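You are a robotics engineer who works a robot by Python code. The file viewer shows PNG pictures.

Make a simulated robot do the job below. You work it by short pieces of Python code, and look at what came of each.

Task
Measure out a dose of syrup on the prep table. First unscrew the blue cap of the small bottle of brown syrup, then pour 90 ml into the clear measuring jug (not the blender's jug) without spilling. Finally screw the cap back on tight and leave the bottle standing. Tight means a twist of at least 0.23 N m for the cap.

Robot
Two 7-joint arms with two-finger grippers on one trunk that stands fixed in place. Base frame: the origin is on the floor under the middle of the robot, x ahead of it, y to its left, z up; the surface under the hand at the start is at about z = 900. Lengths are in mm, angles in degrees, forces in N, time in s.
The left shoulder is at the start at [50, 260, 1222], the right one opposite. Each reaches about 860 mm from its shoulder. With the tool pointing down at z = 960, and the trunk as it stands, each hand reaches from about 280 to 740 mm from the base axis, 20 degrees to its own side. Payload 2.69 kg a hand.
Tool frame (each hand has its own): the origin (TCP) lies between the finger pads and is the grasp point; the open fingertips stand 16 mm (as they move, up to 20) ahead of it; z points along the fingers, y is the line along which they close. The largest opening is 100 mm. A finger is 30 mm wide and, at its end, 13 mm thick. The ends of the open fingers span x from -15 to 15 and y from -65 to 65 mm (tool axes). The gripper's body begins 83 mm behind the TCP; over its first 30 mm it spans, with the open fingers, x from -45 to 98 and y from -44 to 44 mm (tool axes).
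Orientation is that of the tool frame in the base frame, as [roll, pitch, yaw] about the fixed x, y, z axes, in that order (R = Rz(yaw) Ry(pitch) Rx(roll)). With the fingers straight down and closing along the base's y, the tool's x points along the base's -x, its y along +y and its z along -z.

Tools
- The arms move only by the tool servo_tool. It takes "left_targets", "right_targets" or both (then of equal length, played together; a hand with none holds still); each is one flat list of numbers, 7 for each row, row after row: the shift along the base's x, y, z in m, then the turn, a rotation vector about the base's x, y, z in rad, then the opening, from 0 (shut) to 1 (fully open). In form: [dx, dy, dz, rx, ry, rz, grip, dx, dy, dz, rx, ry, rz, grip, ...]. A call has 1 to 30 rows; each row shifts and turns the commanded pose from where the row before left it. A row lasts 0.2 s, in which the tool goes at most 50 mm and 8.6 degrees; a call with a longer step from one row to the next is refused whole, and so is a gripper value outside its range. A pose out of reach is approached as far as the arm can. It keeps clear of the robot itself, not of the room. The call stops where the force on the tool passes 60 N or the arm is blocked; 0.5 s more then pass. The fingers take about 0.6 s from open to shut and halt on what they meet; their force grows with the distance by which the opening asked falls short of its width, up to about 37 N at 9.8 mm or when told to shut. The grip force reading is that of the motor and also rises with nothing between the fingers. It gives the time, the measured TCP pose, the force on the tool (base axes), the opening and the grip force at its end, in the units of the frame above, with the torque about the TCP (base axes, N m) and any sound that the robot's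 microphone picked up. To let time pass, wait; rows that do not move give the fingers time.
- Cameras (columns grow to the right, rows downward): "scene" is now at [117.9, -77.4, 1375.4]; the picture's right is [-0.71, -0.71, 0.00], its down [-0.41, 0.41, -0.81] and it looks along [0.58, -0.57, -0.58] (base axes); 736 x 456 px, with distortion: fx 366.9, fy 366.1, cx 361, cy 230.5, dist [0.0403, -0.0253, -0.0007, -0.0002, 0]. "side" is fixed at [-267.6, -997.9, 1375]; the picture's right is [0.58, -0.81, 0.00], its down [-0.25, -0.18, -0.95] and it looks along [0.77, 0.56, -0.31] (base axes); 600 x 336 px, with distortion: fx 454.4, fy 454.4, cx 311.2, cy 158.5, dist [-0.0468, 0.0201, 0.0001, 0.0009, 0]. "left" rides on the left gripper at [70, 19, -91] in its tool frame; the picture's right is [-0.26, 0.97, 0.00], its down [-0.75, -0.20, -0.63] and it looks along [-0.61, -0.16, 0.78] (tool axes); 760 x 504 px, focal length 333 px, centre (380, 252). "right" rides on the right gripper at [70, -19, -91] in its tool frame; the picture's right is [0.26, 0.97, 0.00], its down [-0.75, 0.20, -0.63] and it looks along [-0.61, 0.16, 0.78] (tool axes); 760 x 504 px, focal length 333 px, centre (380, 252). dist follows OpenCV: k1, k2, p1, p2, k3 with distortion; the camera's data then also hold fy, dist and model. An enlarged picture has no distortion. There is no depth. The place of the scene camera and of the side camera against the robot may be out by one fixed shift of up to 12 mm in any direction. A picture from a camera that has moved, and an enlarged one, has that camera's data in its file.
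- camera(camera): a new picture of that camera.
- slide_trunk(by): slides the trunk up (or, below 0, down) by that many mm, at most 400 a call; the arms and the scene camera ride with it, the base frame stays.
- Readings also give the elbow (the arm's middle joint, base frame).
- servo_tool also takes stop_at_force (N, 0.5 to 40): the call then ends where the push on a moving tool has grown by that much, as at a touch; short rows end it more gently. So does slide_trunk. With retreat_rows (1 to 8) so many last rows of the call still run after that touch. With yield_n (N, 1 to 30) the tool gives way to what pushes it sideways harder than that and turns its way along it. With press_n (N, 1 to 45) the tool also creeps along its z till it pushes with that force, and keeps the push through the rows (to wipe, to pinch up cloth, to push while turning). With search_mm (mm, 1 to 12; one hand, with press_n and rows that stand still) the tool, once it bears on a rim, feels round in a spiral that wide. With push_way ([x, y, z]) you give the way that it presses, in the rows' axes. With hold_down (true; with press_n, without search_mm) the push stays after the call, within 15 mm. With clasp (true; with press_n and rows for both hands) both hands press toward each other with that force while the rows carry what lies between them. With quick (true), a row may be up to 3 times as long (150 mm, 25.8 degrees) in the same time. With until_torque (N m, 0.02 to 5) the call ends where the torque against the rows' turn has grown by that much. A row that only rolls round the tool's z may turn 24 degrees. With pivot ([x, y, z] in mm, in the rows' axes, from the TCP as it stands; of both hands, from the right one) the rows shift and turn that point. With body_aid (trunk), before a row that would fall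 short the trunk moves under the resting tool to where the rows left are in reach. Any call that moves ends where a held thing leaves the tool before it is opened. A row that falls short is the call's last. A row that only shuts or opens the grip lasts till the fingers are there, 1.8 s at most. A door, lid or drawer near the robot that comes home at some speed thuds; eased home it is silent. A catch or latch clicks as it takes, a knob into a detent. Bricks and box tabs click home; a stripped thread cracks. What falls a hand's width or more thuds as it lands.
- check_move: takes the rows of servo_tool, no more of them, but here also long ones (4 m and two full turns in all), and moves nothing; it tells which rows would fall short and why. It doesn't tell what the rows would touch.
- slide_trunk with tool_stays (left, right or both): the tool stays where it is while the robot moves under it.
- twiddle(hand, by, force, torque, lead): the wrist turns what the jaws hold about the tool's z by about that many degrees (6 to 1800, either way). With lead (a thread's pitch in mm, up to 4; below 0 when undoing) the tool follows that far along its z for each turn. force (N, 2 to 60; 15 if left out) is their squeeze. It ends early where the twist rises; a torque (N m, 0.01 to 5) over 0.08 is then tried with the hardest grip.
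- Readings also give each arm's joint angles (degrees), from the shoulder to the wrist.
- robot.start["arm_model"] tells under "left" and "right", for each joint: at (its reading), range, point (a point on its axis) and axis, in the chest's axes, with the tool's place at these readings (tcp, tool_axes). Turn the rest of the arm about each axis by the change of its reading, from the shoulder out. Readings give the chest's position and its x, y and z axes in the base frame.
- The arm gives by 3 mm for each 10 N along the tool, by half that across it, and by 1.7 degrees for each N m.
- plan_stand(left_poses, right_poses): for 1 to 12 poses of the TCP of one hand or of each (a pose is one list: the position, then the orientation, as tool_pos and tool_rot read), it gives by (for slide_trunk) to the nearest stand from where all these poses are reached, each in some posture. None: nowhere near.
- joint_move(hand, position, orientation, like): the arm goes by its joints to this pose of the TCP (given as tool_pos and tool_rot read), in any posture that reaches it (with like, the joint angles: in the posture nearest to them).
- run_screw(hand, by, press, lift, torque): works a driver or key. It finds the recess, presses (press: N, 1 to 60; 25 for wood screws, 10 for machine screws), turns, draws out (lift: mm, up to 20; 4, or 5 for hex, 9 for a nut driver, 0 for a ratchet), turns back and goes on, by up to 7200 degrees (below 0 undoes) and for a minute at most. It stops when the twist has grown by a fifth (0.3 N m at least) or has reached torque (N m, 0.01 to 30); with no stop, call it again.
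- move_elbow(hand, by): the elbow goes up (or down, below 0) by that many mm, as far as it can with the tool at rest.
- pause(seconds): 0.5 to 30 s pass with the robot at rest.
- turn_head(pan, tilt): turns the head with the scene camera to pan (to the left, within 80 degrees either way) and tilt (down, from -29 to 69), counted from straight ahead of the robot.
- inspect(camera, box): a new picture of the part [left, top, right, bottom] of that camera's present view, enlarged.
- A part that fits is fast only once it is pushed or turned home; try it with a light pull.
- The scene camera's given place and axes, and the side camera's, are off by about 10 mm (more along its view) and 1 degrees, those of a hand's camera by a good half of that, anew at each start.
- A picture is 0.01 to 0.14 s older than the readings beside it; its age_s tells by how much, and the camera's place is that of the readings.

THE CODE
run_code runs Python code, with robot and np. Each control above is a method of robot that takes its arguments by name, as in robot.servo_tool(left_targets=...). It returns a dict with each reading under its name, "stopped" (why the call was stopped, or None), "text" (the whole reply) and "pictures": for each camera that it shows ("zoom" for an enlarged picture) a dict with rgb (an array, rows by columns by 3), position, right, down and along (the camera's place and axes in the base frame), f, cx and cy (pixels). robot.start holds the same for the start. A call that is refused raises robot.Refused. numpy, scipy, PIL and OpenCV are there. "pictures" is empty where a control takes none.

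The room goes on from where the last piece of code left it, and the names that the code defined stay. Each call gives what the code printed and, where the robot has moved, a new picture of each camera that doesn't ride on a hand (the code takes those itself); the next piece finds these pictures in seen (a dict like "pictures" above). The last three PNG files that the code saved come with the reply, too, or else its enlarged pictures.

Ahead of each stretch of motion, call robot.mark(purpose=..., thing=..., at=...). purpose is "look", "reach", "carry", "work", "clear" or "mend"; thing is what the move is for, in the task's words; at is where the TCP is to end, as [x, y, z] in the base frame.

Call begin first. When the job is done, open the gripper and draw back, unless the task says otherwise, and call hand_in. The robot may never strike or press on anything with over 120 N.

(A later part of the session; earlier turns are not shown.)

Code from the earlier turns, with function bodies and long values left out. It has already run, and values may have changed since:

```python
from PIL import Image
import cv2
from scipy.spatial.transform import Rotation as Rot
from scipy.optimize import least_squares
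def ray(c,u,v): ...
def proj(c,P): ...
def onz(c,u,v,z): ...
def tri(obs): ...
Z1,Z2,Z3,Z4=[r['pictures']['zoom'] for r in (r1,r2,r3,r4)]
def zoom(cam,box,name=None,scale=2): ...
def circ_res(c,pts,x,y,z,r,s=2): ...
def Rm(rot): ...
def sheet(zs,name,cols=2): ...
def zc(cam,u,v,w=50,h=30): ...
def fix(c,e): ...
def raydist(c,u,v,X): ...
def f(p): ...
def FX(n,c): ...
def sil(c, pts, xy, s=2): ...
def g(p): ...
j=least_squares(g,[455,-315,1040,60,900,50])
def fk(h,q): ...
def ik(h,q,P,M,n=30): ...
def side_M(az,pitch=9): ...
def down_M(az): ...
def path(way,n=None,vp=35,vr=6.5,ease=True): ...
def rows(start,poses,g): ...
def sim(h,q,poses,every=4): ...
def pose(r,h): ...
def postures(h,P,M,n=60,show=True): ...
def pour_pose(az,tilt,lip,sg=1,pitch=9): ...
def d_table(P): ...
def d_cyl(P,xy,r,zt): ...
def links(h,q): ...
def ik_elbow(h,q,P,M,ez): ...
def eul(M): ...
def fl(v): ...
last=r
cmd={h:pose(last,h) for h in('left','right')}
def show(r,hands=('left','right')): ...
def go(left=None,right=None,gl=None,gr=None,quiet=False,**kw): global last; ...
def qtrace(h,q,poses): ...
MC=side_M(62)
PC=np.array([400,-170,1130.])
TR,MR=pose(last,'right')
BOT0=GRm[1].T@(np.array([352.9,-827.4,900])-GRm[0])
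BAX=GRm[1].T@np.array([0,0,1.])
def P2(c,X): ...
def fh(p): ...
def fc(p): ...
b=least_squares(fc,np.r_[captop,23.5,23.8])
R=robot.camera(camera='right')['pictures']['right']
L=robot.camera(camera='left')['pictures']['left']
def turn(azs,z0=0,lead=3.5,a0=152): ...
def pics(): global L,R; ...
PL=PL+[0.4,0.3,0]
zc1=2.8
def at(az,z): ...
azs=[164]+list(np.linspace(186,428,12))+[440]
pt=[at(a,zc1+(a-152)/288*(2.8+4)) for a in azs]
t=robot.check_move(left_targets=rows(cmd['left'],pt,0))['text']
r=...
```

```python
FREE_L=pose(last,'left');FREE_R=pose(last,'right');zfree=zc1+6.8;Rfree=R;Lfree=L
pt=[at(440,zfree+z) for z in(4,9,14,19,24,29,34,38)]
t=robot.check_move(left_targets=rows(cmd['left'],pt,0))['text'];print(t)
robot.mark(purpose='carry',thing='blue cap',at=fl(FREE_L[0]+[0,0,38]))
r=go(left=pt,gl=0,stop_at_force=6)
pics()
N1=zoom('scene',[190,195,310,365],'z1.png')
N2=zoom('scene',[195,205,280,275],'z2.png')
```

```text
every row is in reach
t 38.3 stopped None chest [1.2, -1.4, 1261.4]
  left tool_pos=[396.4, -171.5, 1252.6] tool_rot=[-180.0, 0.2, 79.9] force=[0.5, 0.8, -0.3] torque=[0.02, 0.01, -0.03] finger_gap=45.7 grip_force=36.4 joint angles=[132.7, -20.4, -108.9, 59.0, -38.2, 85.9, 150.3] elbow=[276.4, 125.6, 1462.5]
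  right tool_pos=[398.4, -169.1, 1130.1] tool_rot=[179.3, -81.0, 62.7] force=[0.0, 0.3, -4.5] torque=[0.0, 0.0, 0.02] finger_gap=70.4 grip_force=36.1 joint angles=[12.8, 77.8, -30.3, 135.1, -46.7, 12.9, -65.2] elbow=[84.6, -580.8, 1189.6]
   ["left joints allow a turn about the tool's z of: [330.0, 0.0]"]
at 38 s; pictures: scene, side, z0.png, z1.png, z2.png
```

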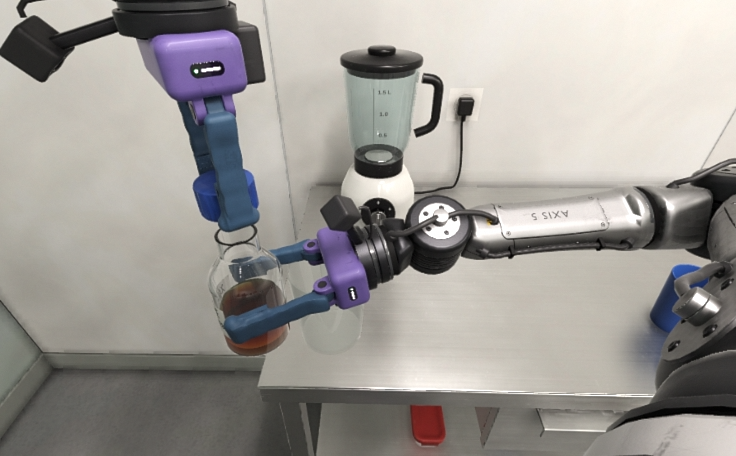

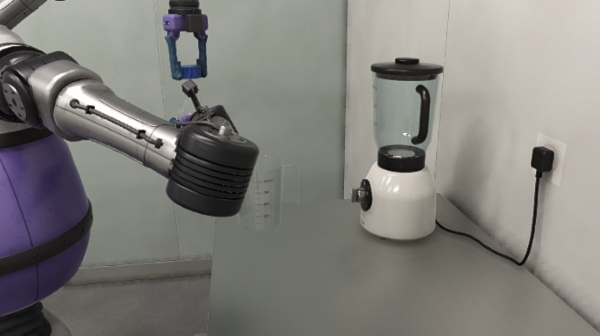

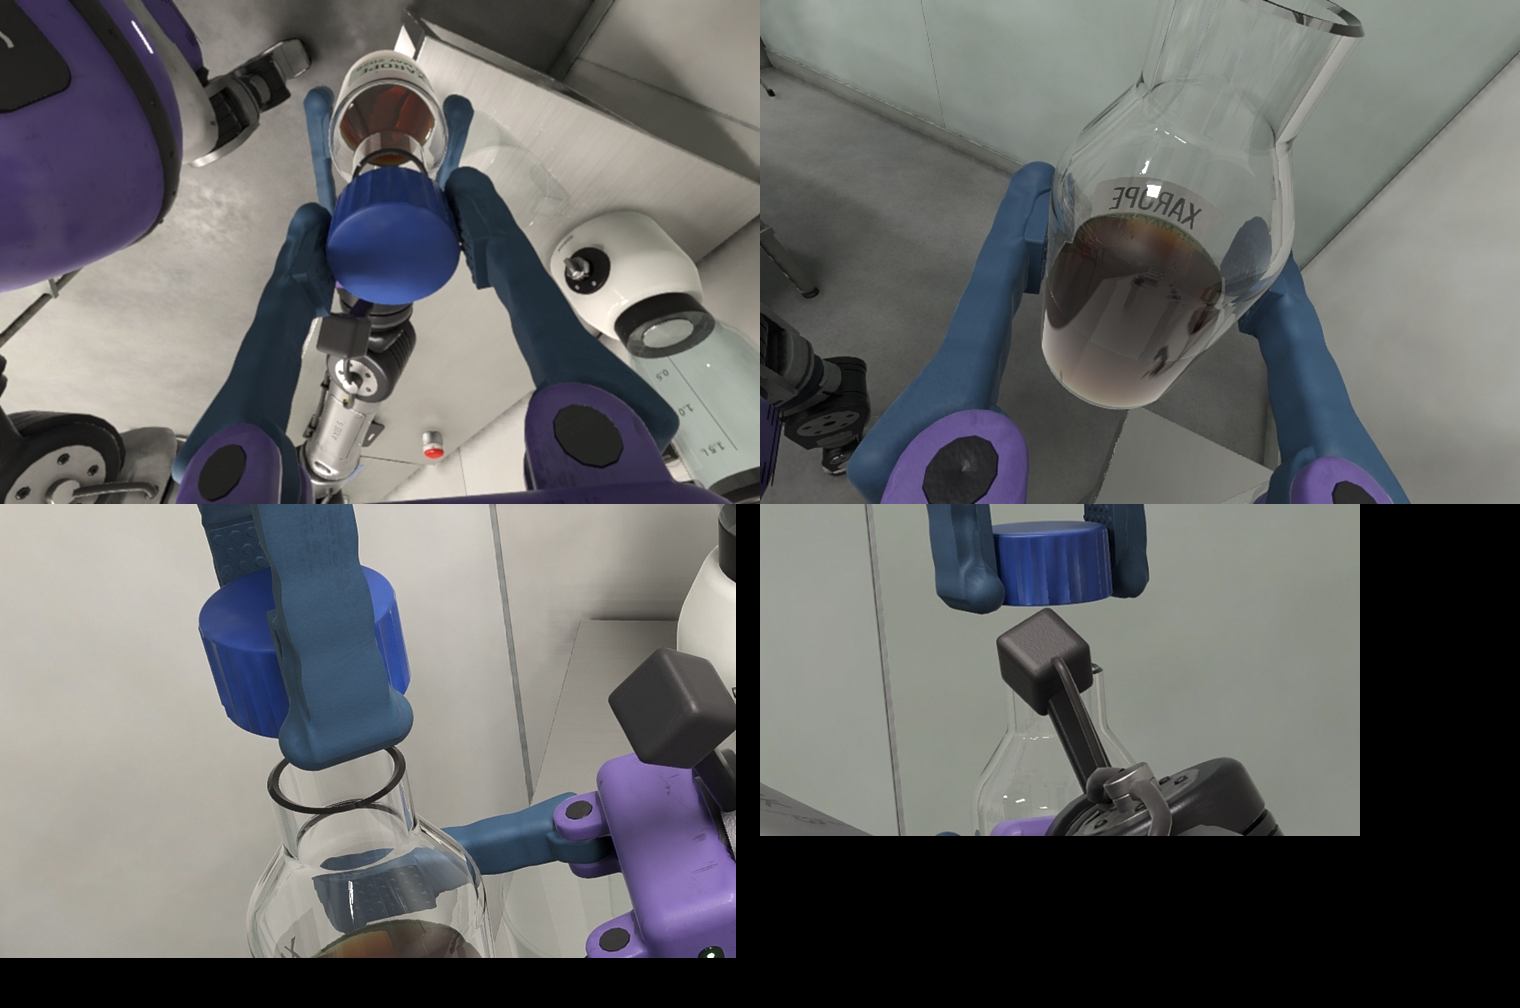

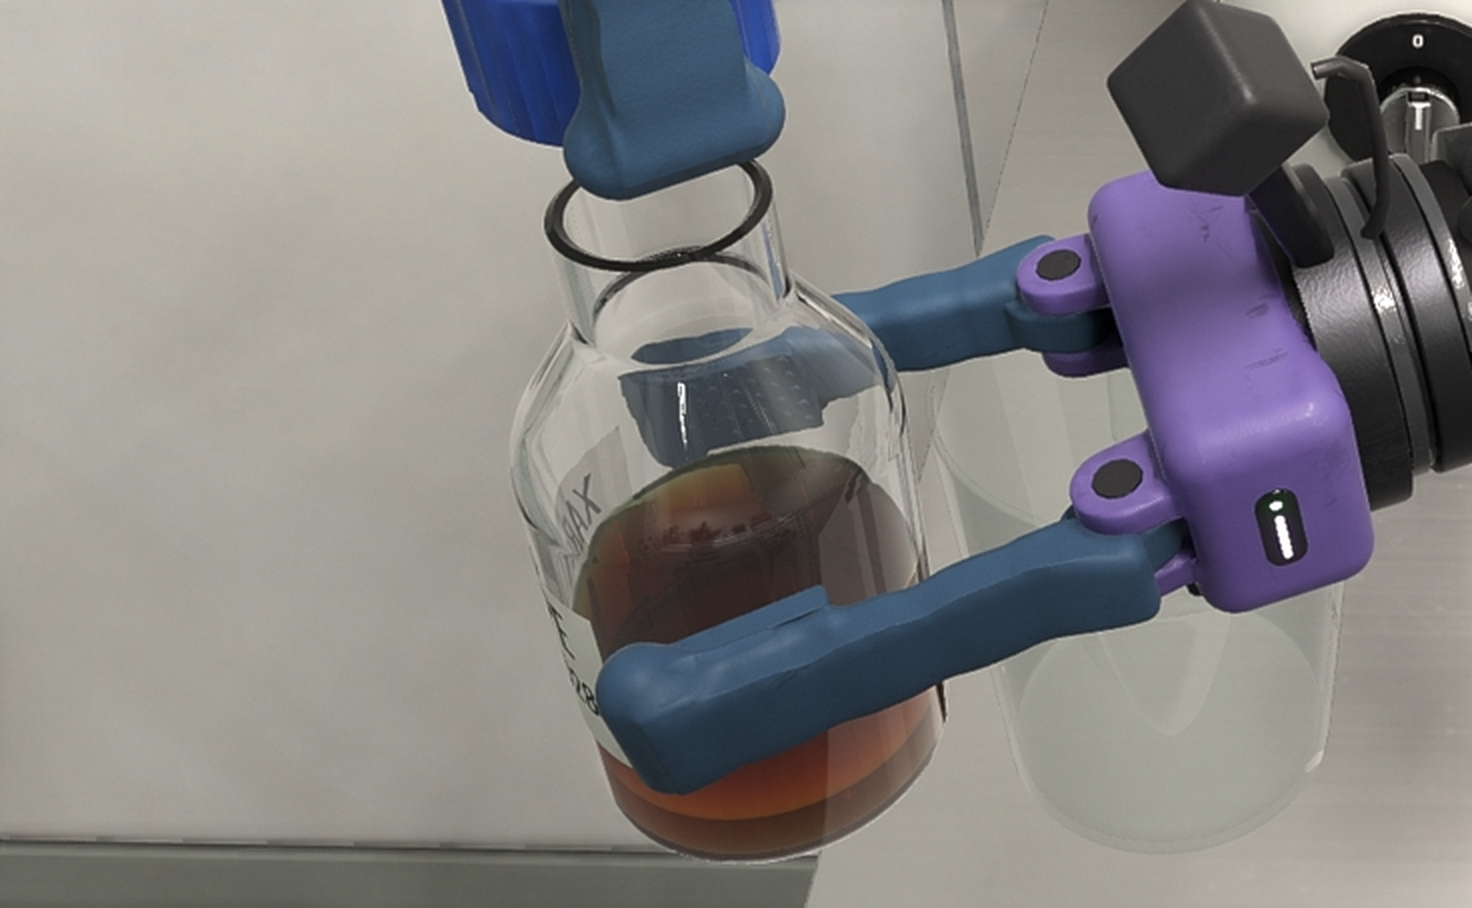

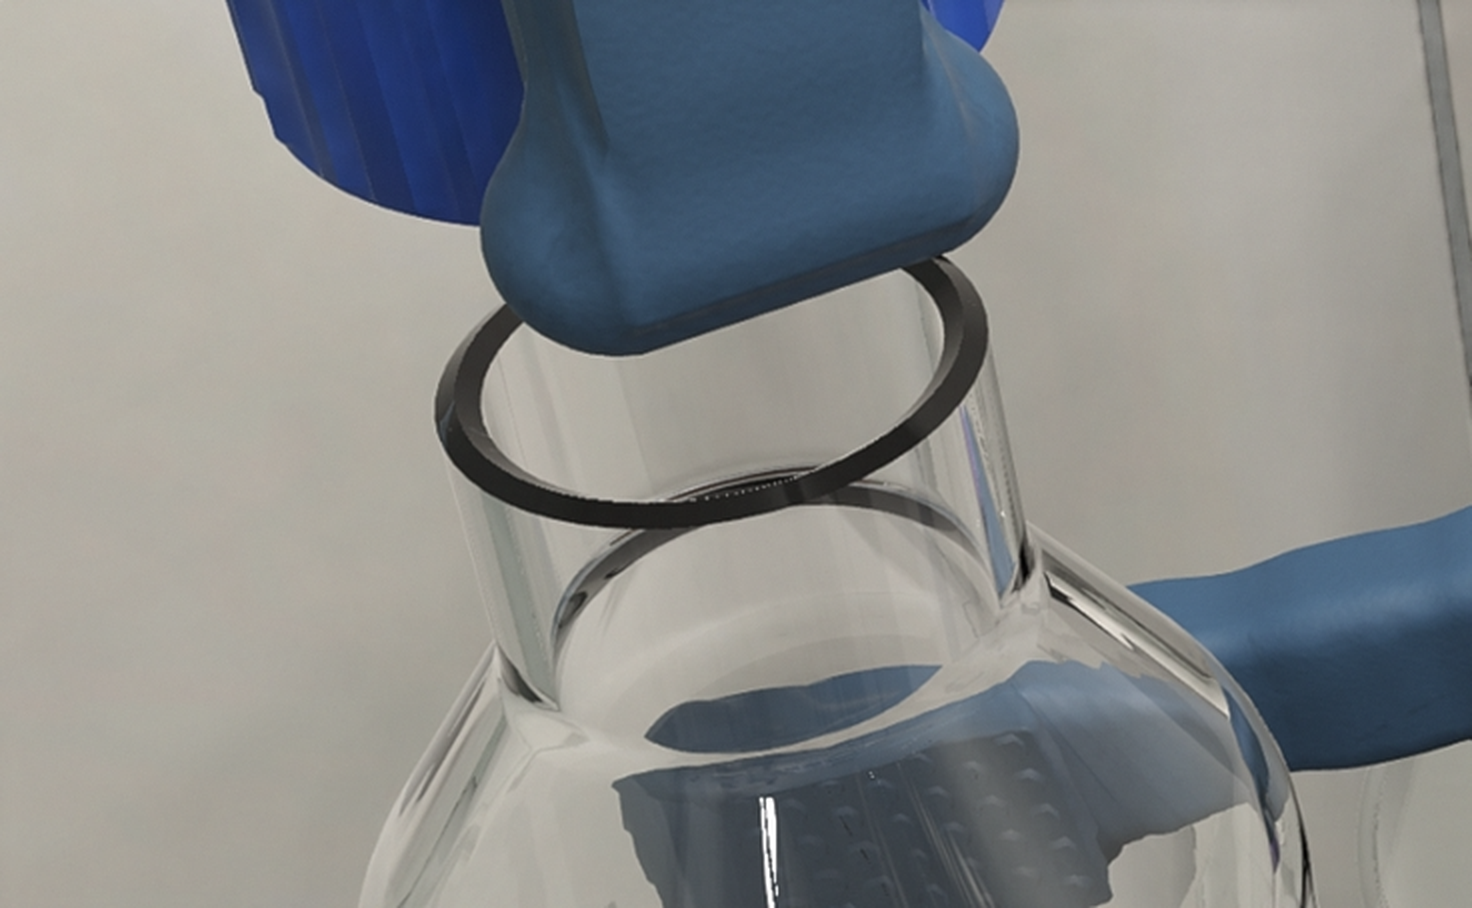

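```python
Ropen=R;Lopen=L;OPEN_L=pose(last,'left');OPEN_R=pose(last,'right');N2open=N2
Dopen=zoom('side',[150,52,235,108]);Rz_open=zoom('right',[270,200,500,420]);Lz_open=zoom('left',[310,40,470,200])
n2=FX('scene',N2)
axy=b.x[:2]+(OPEN_R[0]-TR)[:2]
outer=[(435,410),(455,468),(520,509),(620,528),(720,522),(830,493),(920,444),(975,385),(988,335)]
inner=[(482,400),(490,362),(520,322),(490,440),(530,475),(944,330),(930,290),(935,365),(890,425)]
for pts in(outer,inner):
    t=least_squares(lambda p:np.r_[circ_res(n2,pts,p[0],p[1],p[2],p[3]),(p[:2]-axy)*.3],np.r_[axy,1207,17]);print(t.x,np.std(t.fun),'h',t.x[2]-(b.x[2]-138.7))
pr=sil(n2,[(495,648),(430,750),(385,835),(1028,523),(1150,610),(1240,685),(1285,770)],t.x[:2]);pr[:,1]-=b.x[2]-138.7;print(pr)
def model(w=2.4,zb=3.0,lev=49.6,rn=14.6,zl=136):
    zz=np.arange(zb,zl,.25)+.125
    rr=np.interp(zz,[0,82,88,92.5,97,109.5,115,140],[35-w,35-w,34.2-w,32.8-w,30.6-w,21.7-w,rn,rn])
    V0=(np.pi*rr**2*(zz<lev)).sum()*.25/1000
    def keep(t):
        t=np.radians(t);x0=np.clip((rn-(zl-zz)/np.tan(t))/rr,-1,1)
        return (rr**2*(np.arccos(x0)-x0*np.sqrt(1-x0**2))).sum()*.25/1000
    return V0,keep
for w,rn in((2.4,14.6),(2,15.5),(1,16)):
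    V0,keep=model(w,rn=rn);print(w,round(V0),[(t,round(V0-keep(t))) for t in range(70,98,2)])
```

```text
[ 398.26 -170.7  1205.98   18.9 ] 0.14531150523074543 h 133.73334908797506
[ 398.34 -170.5  1206.01   15.78] 0.09955096073568545 h 133.758755049495
[[ 19.24 114.85]
 [ 25.39 108.07]
 [ 29.97 102.23]
 [ 18.56 114.18]
 [ 25.93 104.26]
 [ 31.43  95.82]
 [ 33.62  86.76]]
2.4 155 [(70, -103), (72, -87), (74, -68), (76, -49), (78, -30), (80, -10), (82, 9), (84, 28), (86, 47), (88, 66), (90, 83), (92, 100), (94, 115), (96, 128)]
2 159 [(70, -100), (72, -83), (74, -64), (76, -44), (78, -25), (80, -5), (82, 15), (84, 35), (86, 54), (88, 72), (90, 89), (92, 106), (94, 121), (96, 134)]
1 169 [(70, -102), (72, -83), (74, -63), (76, -43), (78, -23), (80, -2), (82, 18), (84, 38), (86, 58), (88, 77), (90, 95), (92, 112), (94, 127), (96, 141)]
at 38 s; pictures: 139_zoom.png, 140_zoom.png, 141_zoom.png
```

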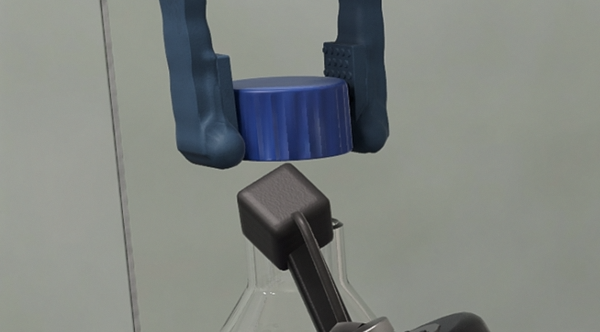

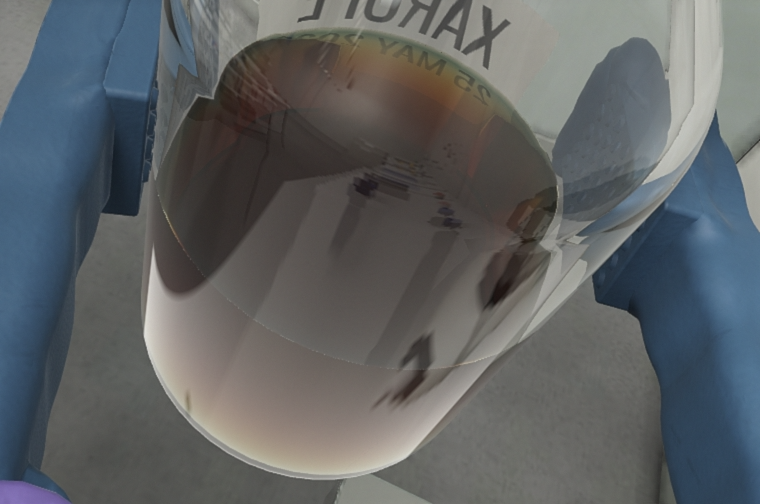

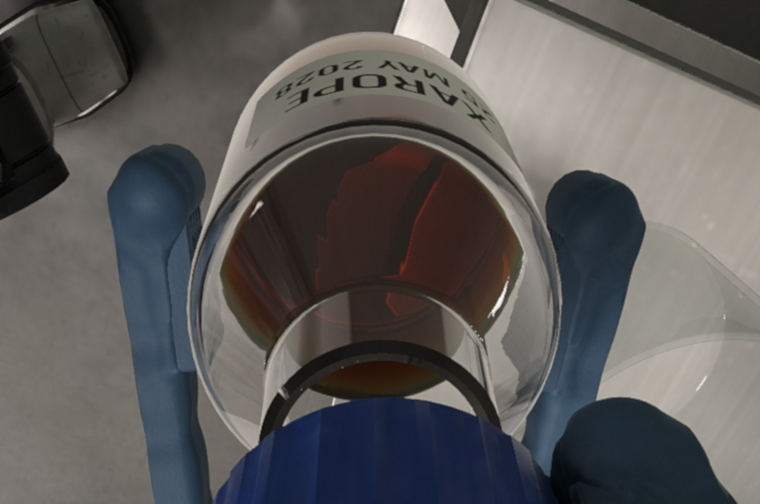

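```python
V0,keep=model(3,3,49.6,15.8,135);print(V0,[(t,round(V0-keep(t))) for t in range(78,94,1)])
j=least_squares(g,j.x);print('jug',j.x);JC=j.x[:3].copy()
SP=tri([(FX('scene',Z2),368,240),(FX('side',Z4),319/2,131/2)])[0];print(SP)
a_=np.radians(62);FW=np.array([np.cos(a_),np.sin(a_),0]);PD=np.array([np.sin(a_),-np.cos(a_),0])
LIPT=BOT0+135*BAX+17*np.array([0,1,0])
def tiltM(t): return Rot.from_rotvec(FW*np.radians(t)).as_matrix()@MC
def pp(t):
    M=tiltM(t);tr=np.radians(t)
    P=JC-10*PD-M@LIPT
    P[2]=1057+max(50*np.sin(tr)+17*np.cos(tr),60.5*np.cos(tr)+35*np.sin(tr))
    return P,M
def tilt_of(r): return np.degrees(np.arccos((pose(r,'right')[1]@BAX)[2]))
th=np.linspace(0,2*np.pi,48);U=np.cross([0,1,0],BAX)
body=np.concatenate([BOT0+h*BAX+rr*(np.outer(np.cos(th),U)+np.outer(np.sin(th),[0,1,0])) for h,rr in[(h,35) for h in range(0,90,8)]+[(97,31),(108,24),(115,19),(125,19),(135,19)]])
fing=np.array([[x,y,z] for x in np.linspace(-15,15,5) for y in(-52,52) for z in np.linspace(-85,19,14)]+[[x,y,z] for x in np.linspace(-45,98,15) for y in(-44,44) for z in(-83,-100,-113)])
rim=np.r_[JC+60*np.c_[np.cos(th),np.sin(th),0*th],[SP],[(SP+JC+60*(SP-JC)/np.linalg.norm(SP-JC))/2]]
def clr(P,M):
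    X=P+np.r_[body,fing]@M.T;return np.linalg.norm(X[:,None]-rim[None],axis=2).min(),X[:,2].min()
mid=(np.array([393,-232,1134.]),tiltM(18))
p3=path([(PC,MC),mid,pp(50),pp(68)],n=16)
for P,M in p3: print(P.round(),'lip',(P+M@LIPT).round(),round(np.degrees(np.arccos((M@BAX)[2]))),np.round(clr(P,M)))
for t in(75,80,85,90,95):P,M=pp(t);print(t,P.round(),'lip',(P+M@LIPT).round(),np.round(clr(P,M)))
print(robot.check_move(right_targets=rows(cmd['right'],p3+[pp(t) for t in(75,80,85,90,95,100)],0))['text'])
q=sim('right',last['right_joint angles'],p3+[pp(t) for t in(75,80,85,90)],4)
```

```text
149.5900757933316 [(78, -20), (79, -10), (80, -1), (81, 9), (82, 18), (83, 27), (84, 37), (85, 46), (86, 55), (87, 63), (88, 72), (89, 80), (90, 89), (91, 96), (92, 104), (93, 111)]
jug [ 452.86 -310.2  1044.1    59.99  900.78   50.37]
[ 394.34 -269.35 1045.08]
[ 399. -177. 1131.] lip [ 416. -189. 1205.] 2 [  53. 1069.]
[ 398. -191. 1132.] lip [ 418. -205. 1205.] 5 [  46. 1069.]
[ 396. -209. 1133.] lip [ 421. -226. 1204.] 10 [  37. 1068.]
[ 394. -224. 1134.] lip [ 425. -243. 1201.] 15 [  29. 1066.]
[ 393. -235. 1134.] lip [ 428. -256. 1198.] 20 [  25. 1065.]
[ 391. -244. 1133.] lip [ 431. -268. 1194.] 25 [  23. 1064.]
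[ 390. -252. 1132.] lip [ 434. -278. 1188.] 29 [  21. 1062.]
[ 389. -259. 1130.] lip [ 437. -288. 1182.] 34 [  21. 1060.]
[ 388. -265. 1128.] lip [ 440. -296. 1175.] 39 [  23. 1059.]
[ 387. -269. 1126.] lip [ 442. -301. 1167.] 44 [  26. 1058.]
[ 385. -271. 1123.] lip [ 444. -305. 1160.] 49 [  29. 1057.]
[ 384. -271. 1121.] lip [ 445. -306. 1152.] 53 [  25. 1057.]
[ 382. -271. 1118.] lip [ 445. -307. 1143.] 58 [  21. 1057.]
[ 380. -270. 1115.] lip [ 445. -307. 1134.] 63 [  17. 1057.]
[ 379. -269. 1113.] lip [ 444. -306. 1127.] 66 [  16. 1057.]
[ 378. -268. 1112.] lip [ 444. -306. 1124.] 68 [  16. 1057.]
75 [ 378. -267. 1110.] lip [ 444. -306. 1112.] [  15. 1055.]
80 [ 378. -268. 1109.] lip [ 444. -306. 1105.] [  14. 1055.]
85 [ 378. -268. 1108.] lip [ 444. -306. 1097.] [  13. 1055.]
90 [ 379. -268. 1107.] lip [ 444. -306. 1089.] [  10. 1055.]
95 [ 381. -269. 1105.] lip [ 444. -306. 1081.] [   8. 1051.]
every row is in reach
3 [ 394. -224. 1134.] [-31.  82.  14. 130. -19.  26. -76.] elbow [  46. -588. 1217.] wrist [ 306. -407. 1165.] 0.0
7 [ 389. -259. 1130.] [-42.  78.  26. 125. -18.  37. -59.] elbow [  25. -585. 1208.] wrist [ 310. -446. 1157.] 0.0
11 [ 384. -271. 1121.] [-45.  79.  27. 122. -12.  42. -48.] elbow [  24. -586. 1212.] wrist [ 311. -462. 1140.] 0.0
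15 [ 378. -268. 1112.] [-47.  81.  24. 121.  -6.  44. -42.] elbow [  30. -587. 1218.] wrist [ 310. -461. 1124.] 0.0
19 [ 379. -268. 1107.] [-47.  85.  20. 119.   6.  46. -32.] elbow [  47. -589. 1234.] wrist [ 313. -462. 1107.] 0.0
at 38 s; pictures: scene, side
```

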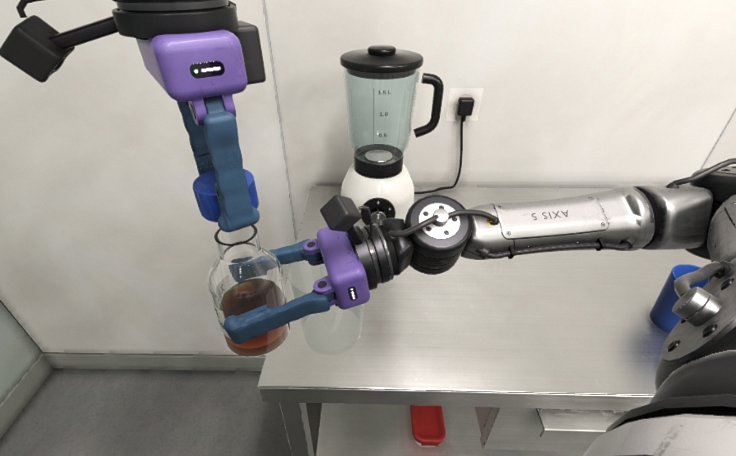

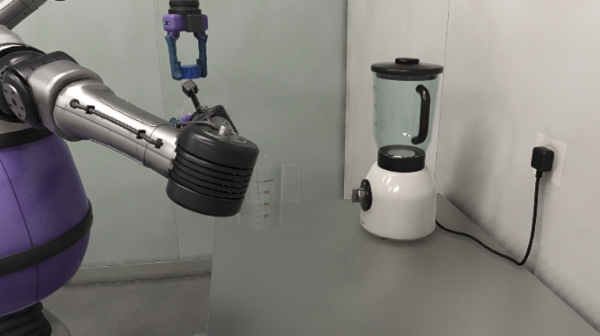

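```python
robot.mark(purpose='carry',thing='small bottle of brown syrup',at=fl(pp(68)[0]))
r=go(right=p3,gr=0);print('tilt',tilt_of(r))
def ppics():
    global R,L,JZ,JS
    R=robot.camera(camera='right')['pictures']['right'];L=robot.camera(camera='left')['pictures']['left']
    JS=zoom('scene',[260,205,400,360])
    sheet([L,R,JS,zoom('side',[190,105,320,240])],'z0.png')
    JZ=zoom('side',[225,192,295,238],'z1.png')
ppics();JZ0=JZ;JS0=JS
```

```text
t 41.7 stopped None chest [1.1, -1.4, 1261.3]
  left tool_pos=[396.4, -171.5, 1252.5] tool_rot=[-180.0, 0.2, 79.9] force=[-0.9, 0.5, 0.0] torque=[0.0, 0.0, -0.02] finger_gap=45.7 grip_force=36.2 joint angles=[132.7, -20.4, -108.9, 59.0, -38.3, 86.0, 150.3] elbow=[276.4, 125.6, 1462.5]
  right tool_pos=[377.1, -267.6, 1112.2] tool_rot=[-93.5, -21.8, -18.3] force=[0.3, 0.3, -4.6] torque=[-0.01, -0.04, 0.01] finger_gap=70.4 grip_force=35.9 joint angles=[-44.2, 80.1, 22.2, 121.0, -6.6, 43.5, -40.6] elbow=[33.1, -585.9, 1214.5]
   ["right joints allow a turn about the tool's z of: [220.0, -180.0]"]
tilt 68.08737879226689
at 42 s; pictures: scene, side, z0.png, z1.png
```

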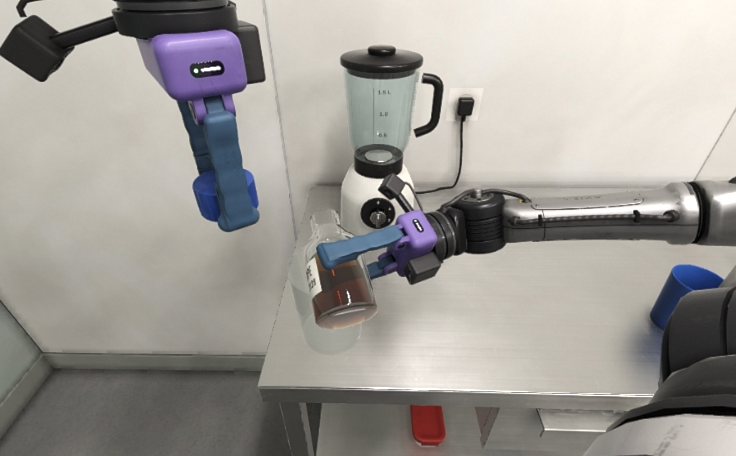

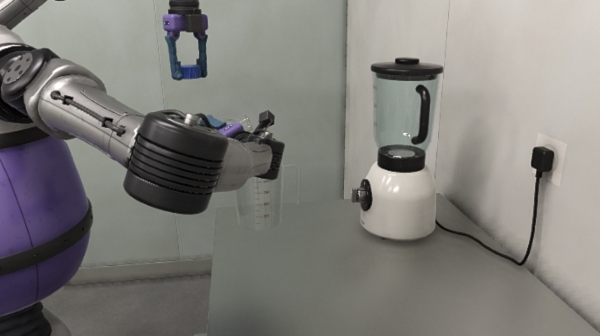

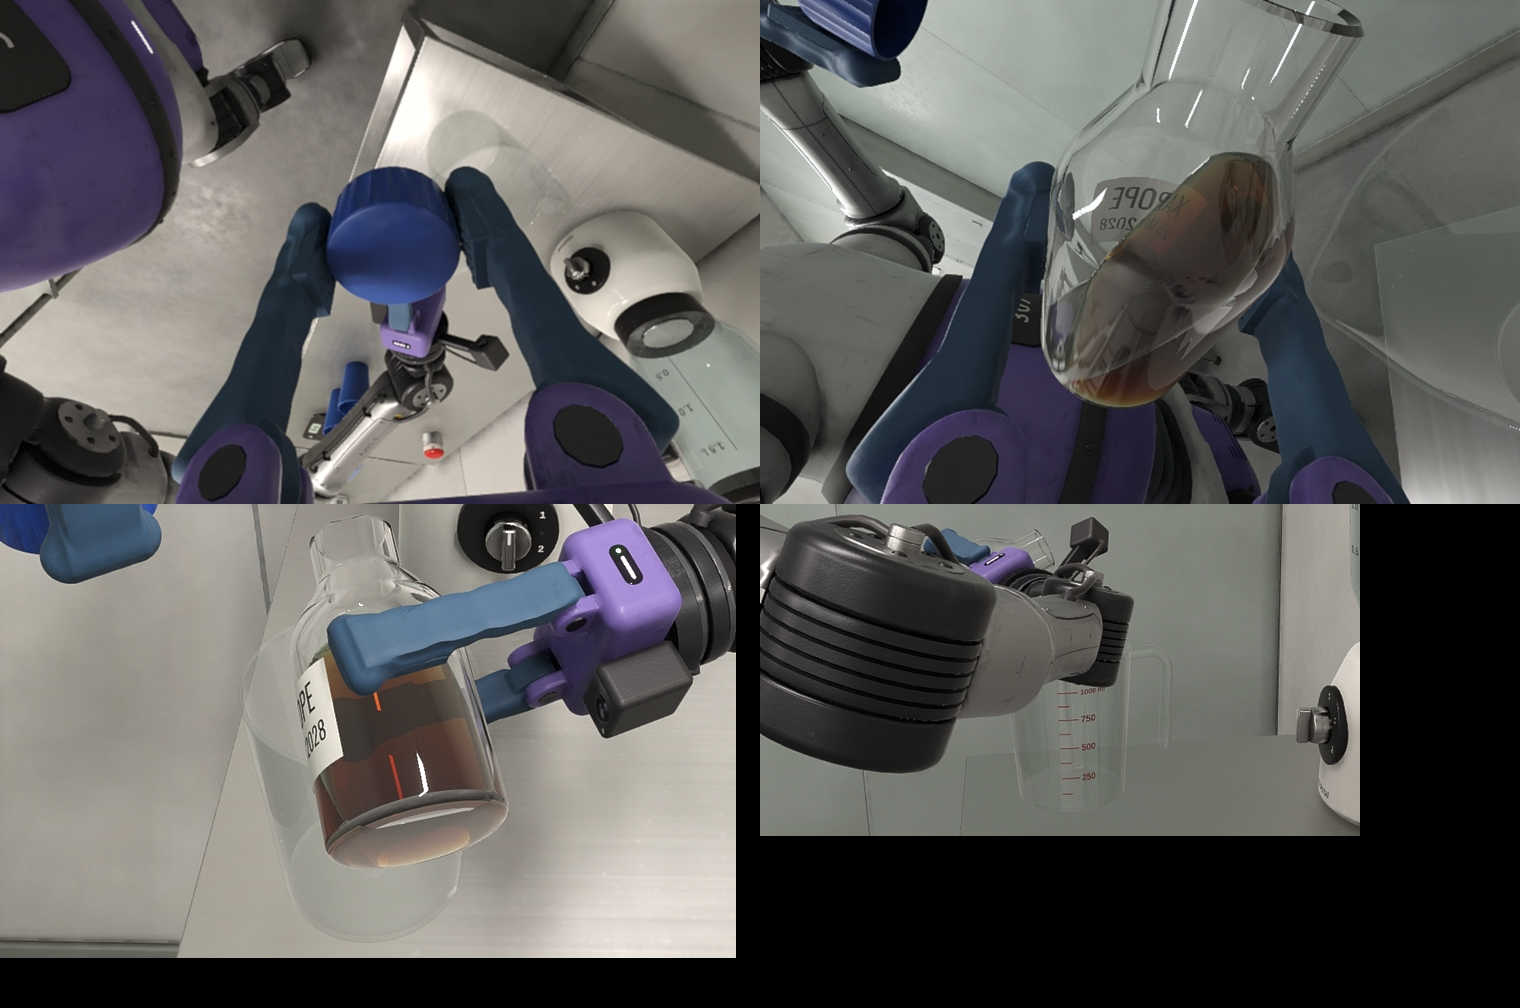

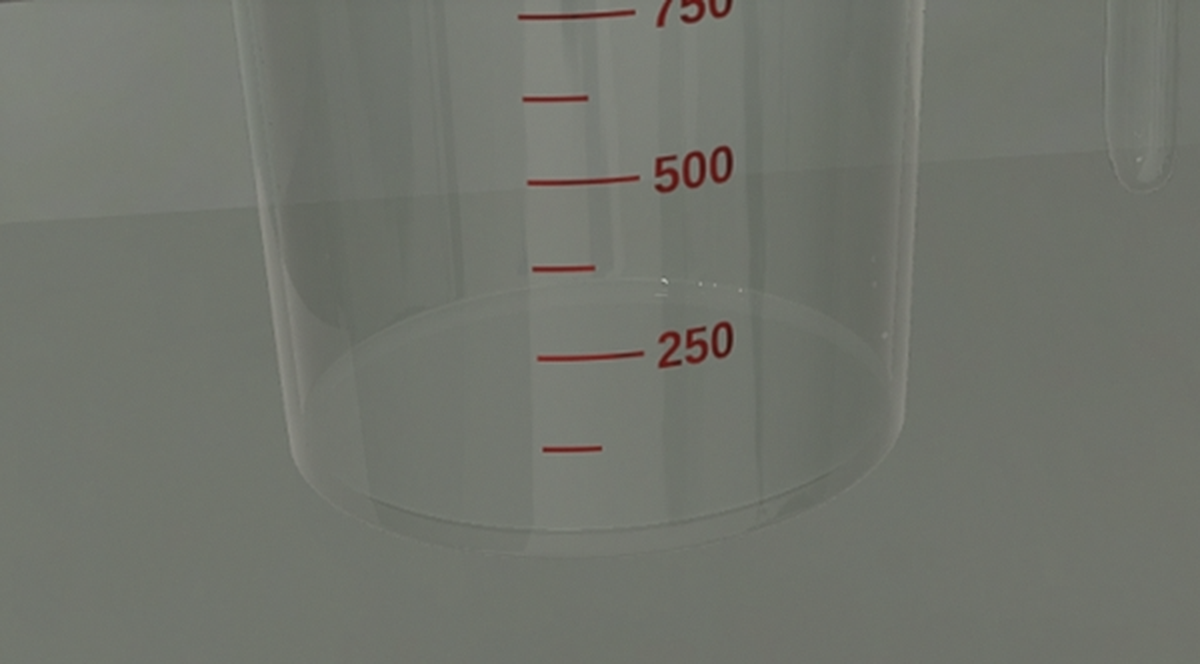

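```python
im=cv2.resize(R['rgb'],None,fx=2,fy=2,interpolation=cv2.INTER_CUBIC)
c=FX('right',R)
for u,v in P2(c,rim): 
    if abs(u)<5000 and abs(v)<5000: cv2.circle(im,(int(u),int(v)),3,(255,0,0),-1)
T,M=pose(last,'right');u,v=P2(c,T+M@LIPT)[0];cv2.circle(im,(int(u),int(v)),5,(0,255,0),-1);print(T+M@LIPT)
Image.fromarray(im).save('z2.png')
```

```text
[ 442.79 -305.2  1123.89]
at 42 s; pictures: z2.png
```

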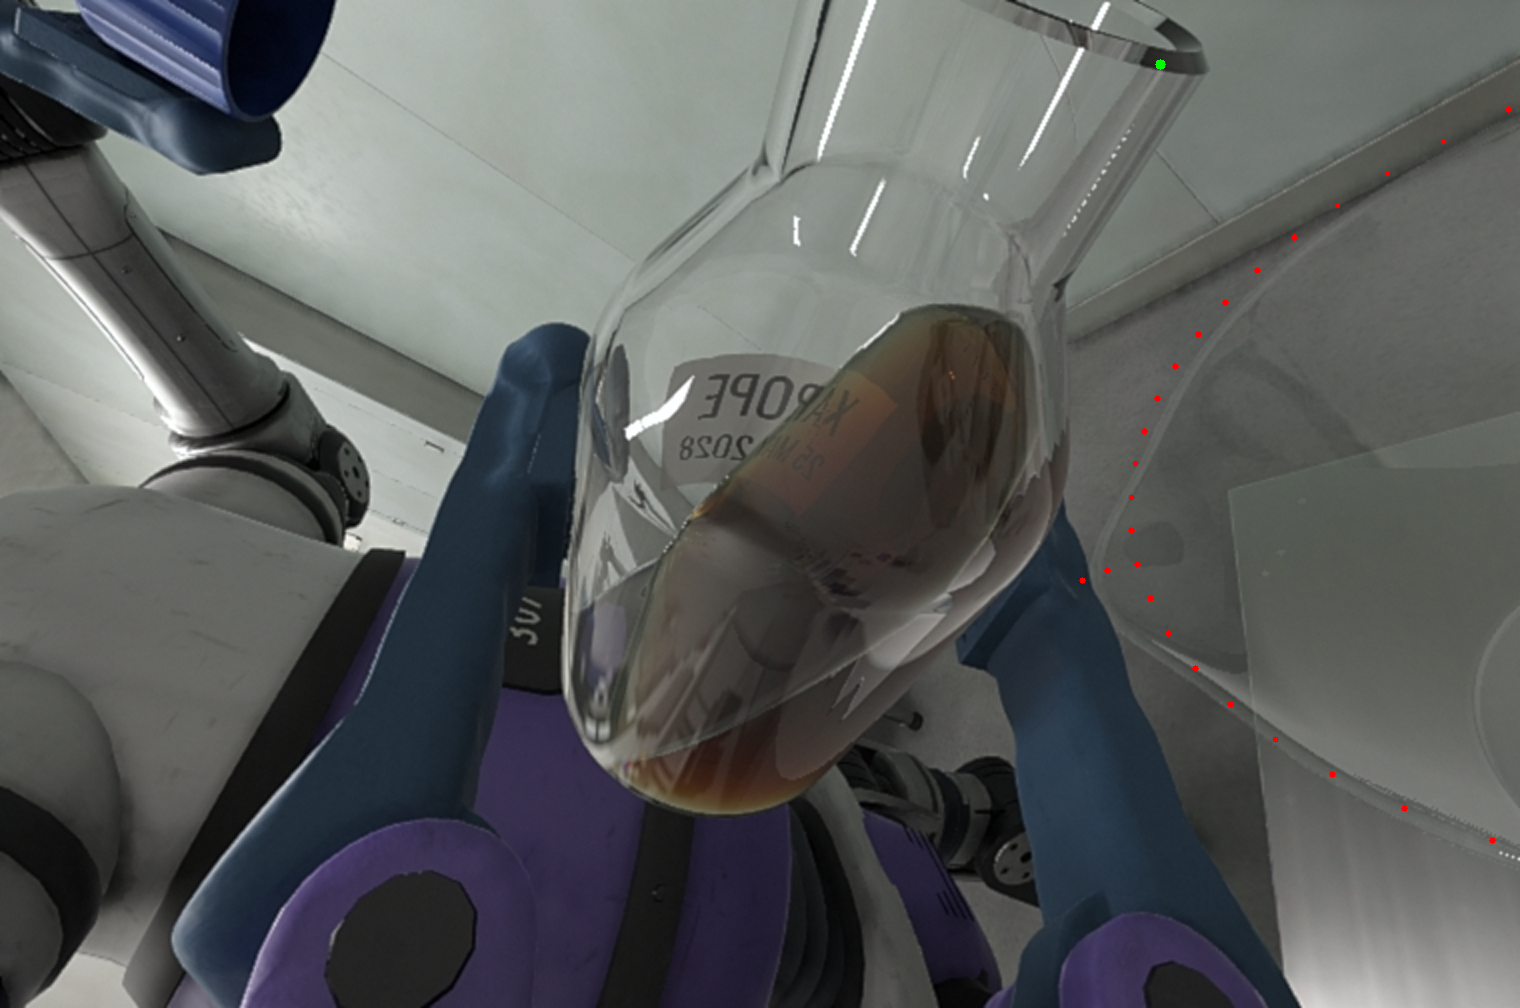

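```python
robot.mark(purpose='work',thing='pour syrup into the clear measuring jug',at=fl(pp(90)[0]))
r=go(right=[pp(t) for t in(69.5,72,74.5,77,79,80.5,81.7,82.7,83.5,84)],gr=0);print('tilt',tilt_of(r))
ppics()
```

```text
t 43.8 stopped None chest [1.1, -1.5, 1261.3]
  left tool_pos=[396.4, -171.5, 1252.5] tool_rot=[-180.0, 0.2, 79.9] force=[-0.3, -0.8, -0.2] torque=[0.0, 0.01, 0.02] finger_gap=45.7 grip_force=36.9 joint angles=[132.7, -20.4, -108.9, 59.0, -38.3, 86.0, 150.3] elbow=[276.4, 125.6, 1462.5]
  right tool_pos=[376.9, -266.6, 1107.8] tool_rot=[-91.0, -6.2, -19.0] force=[1.1, 0.6, -4.1] torque=[-0.03, -0.06, 0.03] finger_gap=70.4 grip_force=36.3 joint angles=[-44.6, 82.1, 19.5, 119.6, 0.0, 45.4, -32.2] elbow=[35.5, -587.9, 1222.0]
   ["right joints allow a turn about the tool's z of: [210.0, -200.0]"]
tilt 83.87326517556382
at 45 s; pictures: scene, side, z0.png, z1.png
```

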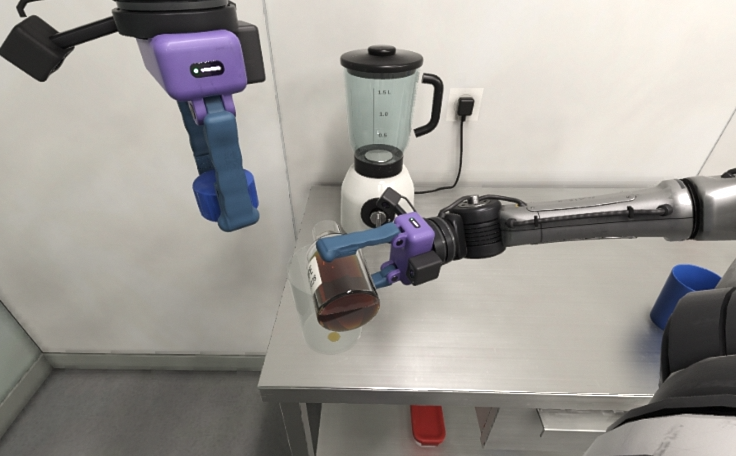

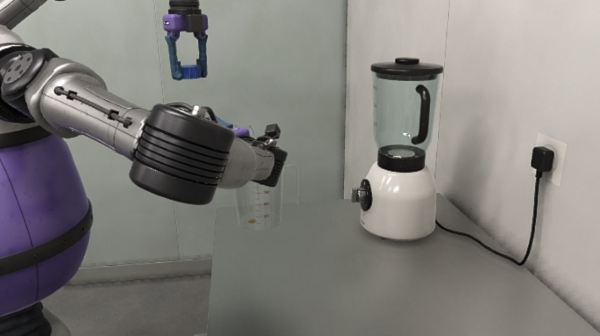

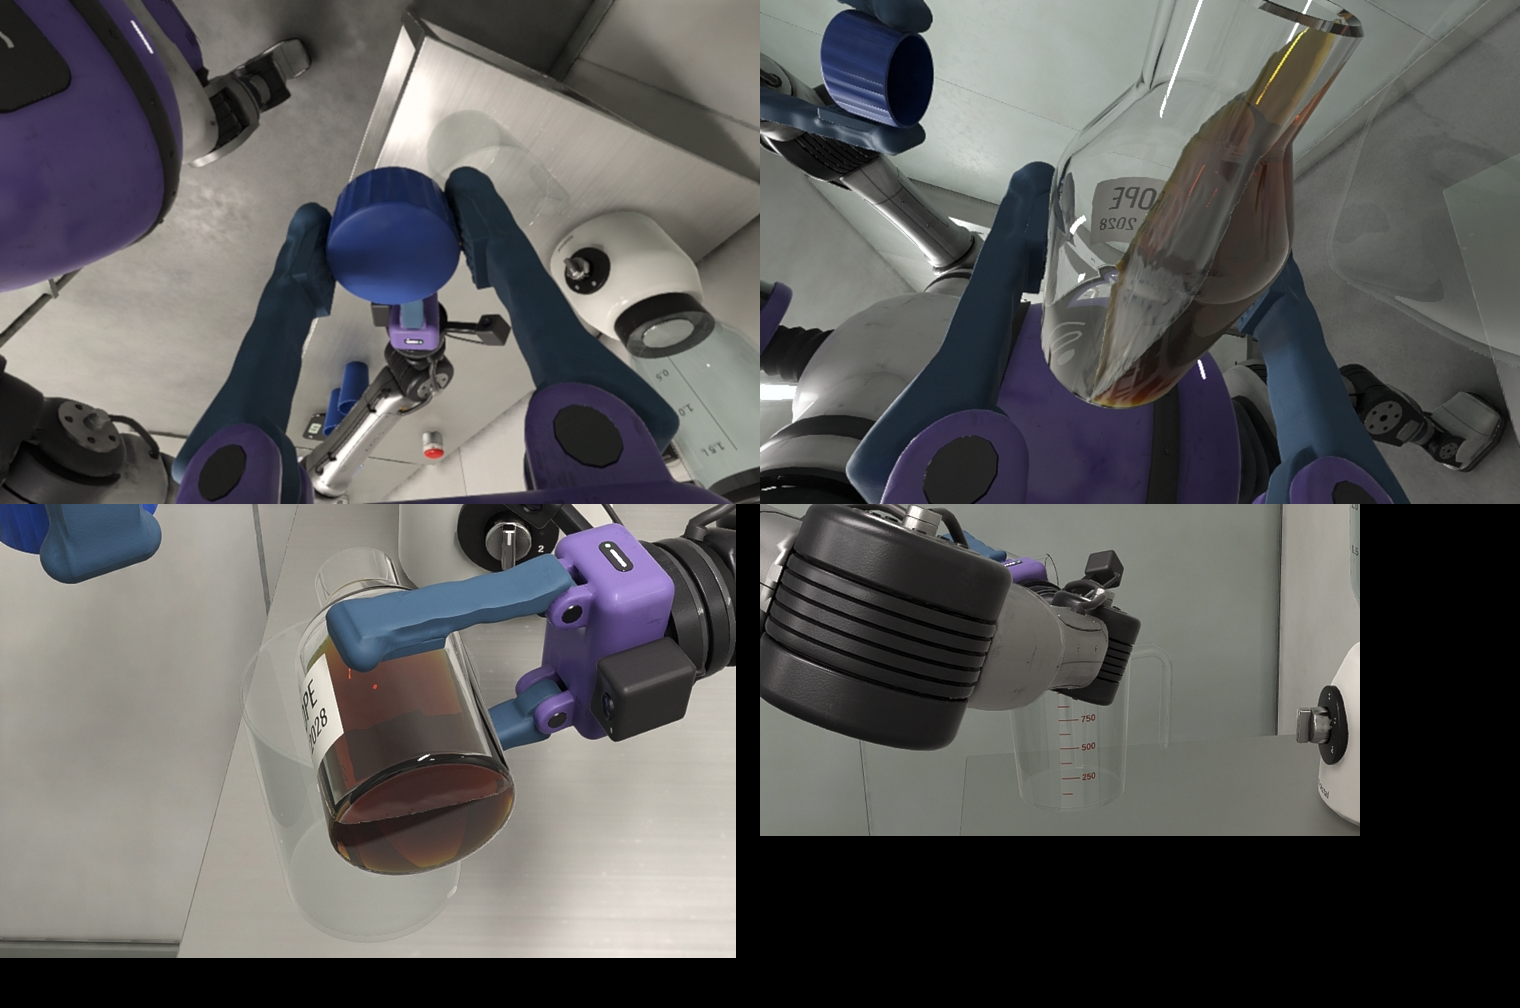

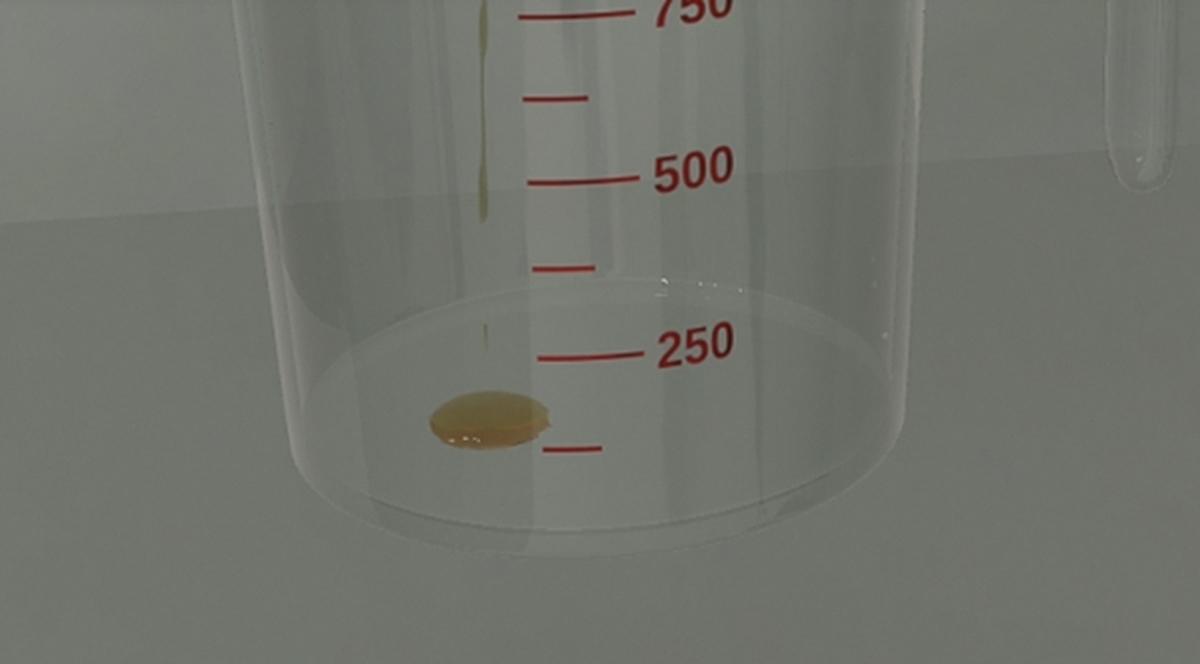

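```python
def pp2(t,s=12):
    P,M=pp(t);return P+s*PD,M
r=go(right=[pp2(t,s) for t,s in((84.6,2),(85.5,5),(86.5,8),(87.4,11),(88,12))]+[pp2(88)]*5,gr=0,quiet=True);print('tilt',tilt_of(r),r['time_s'],r['right_force'])
JZ=zoom('side',[225,192,295,238]);R=robot.camera(camera='right')['pictures']['right']
r=robot.pause(seconds=1.5);print(r['time_s'],r['right_force']);JZ2=zoom('side',[225,192,295,238])
Image.fromarray(np.r_[JZ['rgb'],JZ2['rgb']]).save('z1.png',compress_level=0);Image.fromarray(R['rgb']).save('z0.png',compress_level=0)
```

```text
tilt 88.0012201958383 48.8 [-0.1, -1.0, -4.1]
50.3 [-0.5, -0.4, -4.4]
at 50 s; pictures: scene, side, z1.png, z0.png
```

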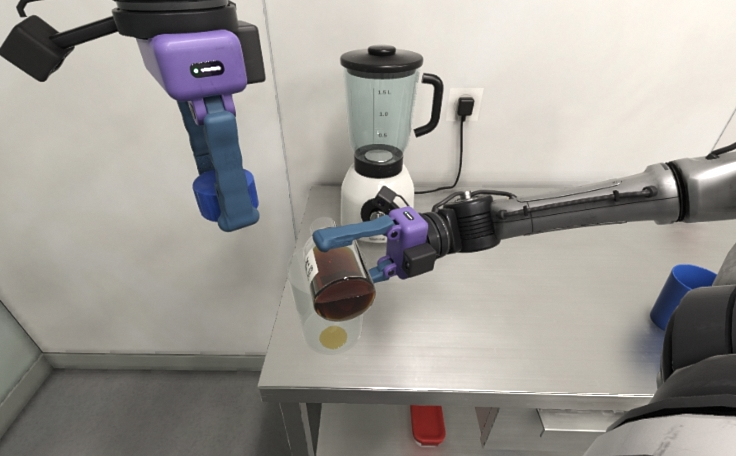

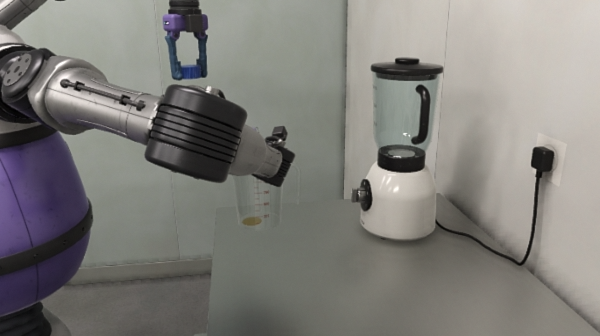

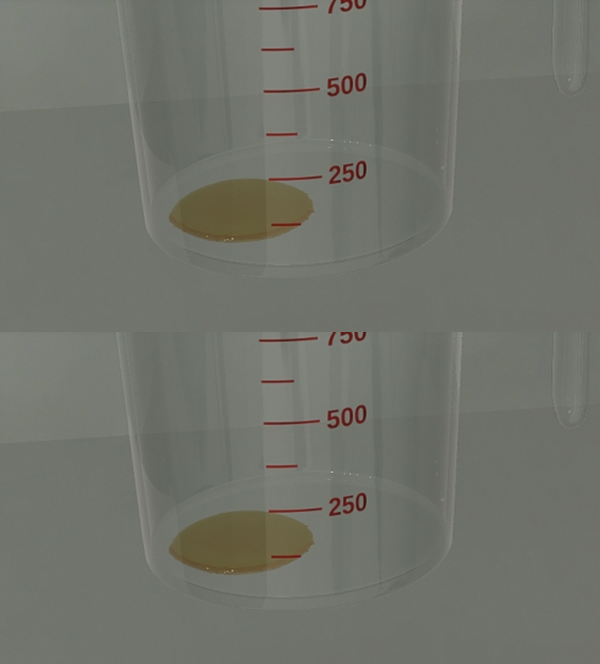

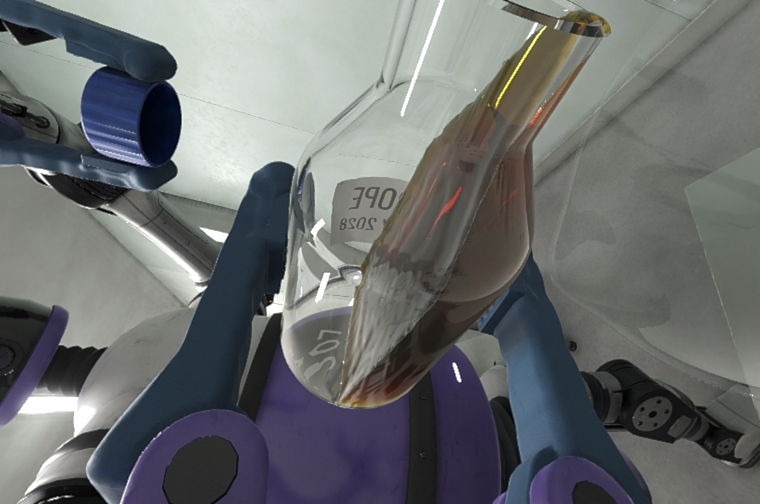

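```python
A1=zoom('right',[470,0,680,140]);A2=zoom('side',[225,170,300,238]);A3=zoom('scene',[285,210,385,360]);A4=robot.camera(camera='right')
print(A4['text'][:60]);show(r,('right',))
sheet([A1,A2,A3,A4['pictures']['right']],'z0.png')
```

```text
taken
t 50.3 stopped None chest [1.2, -1.5, 1261.3]
  right tool_pos=[390.0, -272.8, 1107.5] tool_rot=[-90.5, -2.1, -18.9] force=[-0.5, -0.4, -4.4] torque=[-0.04, -0.05, -0.02] finger_gap=70.4 grip_force=36.1 joint angles=[-41.8, 87.0, 14.7, 116.9, 7.3, 47.0, -33.7] elbow=[55.3, -591.0, 1237.9]
at 50 s; pictures: z0.png
```

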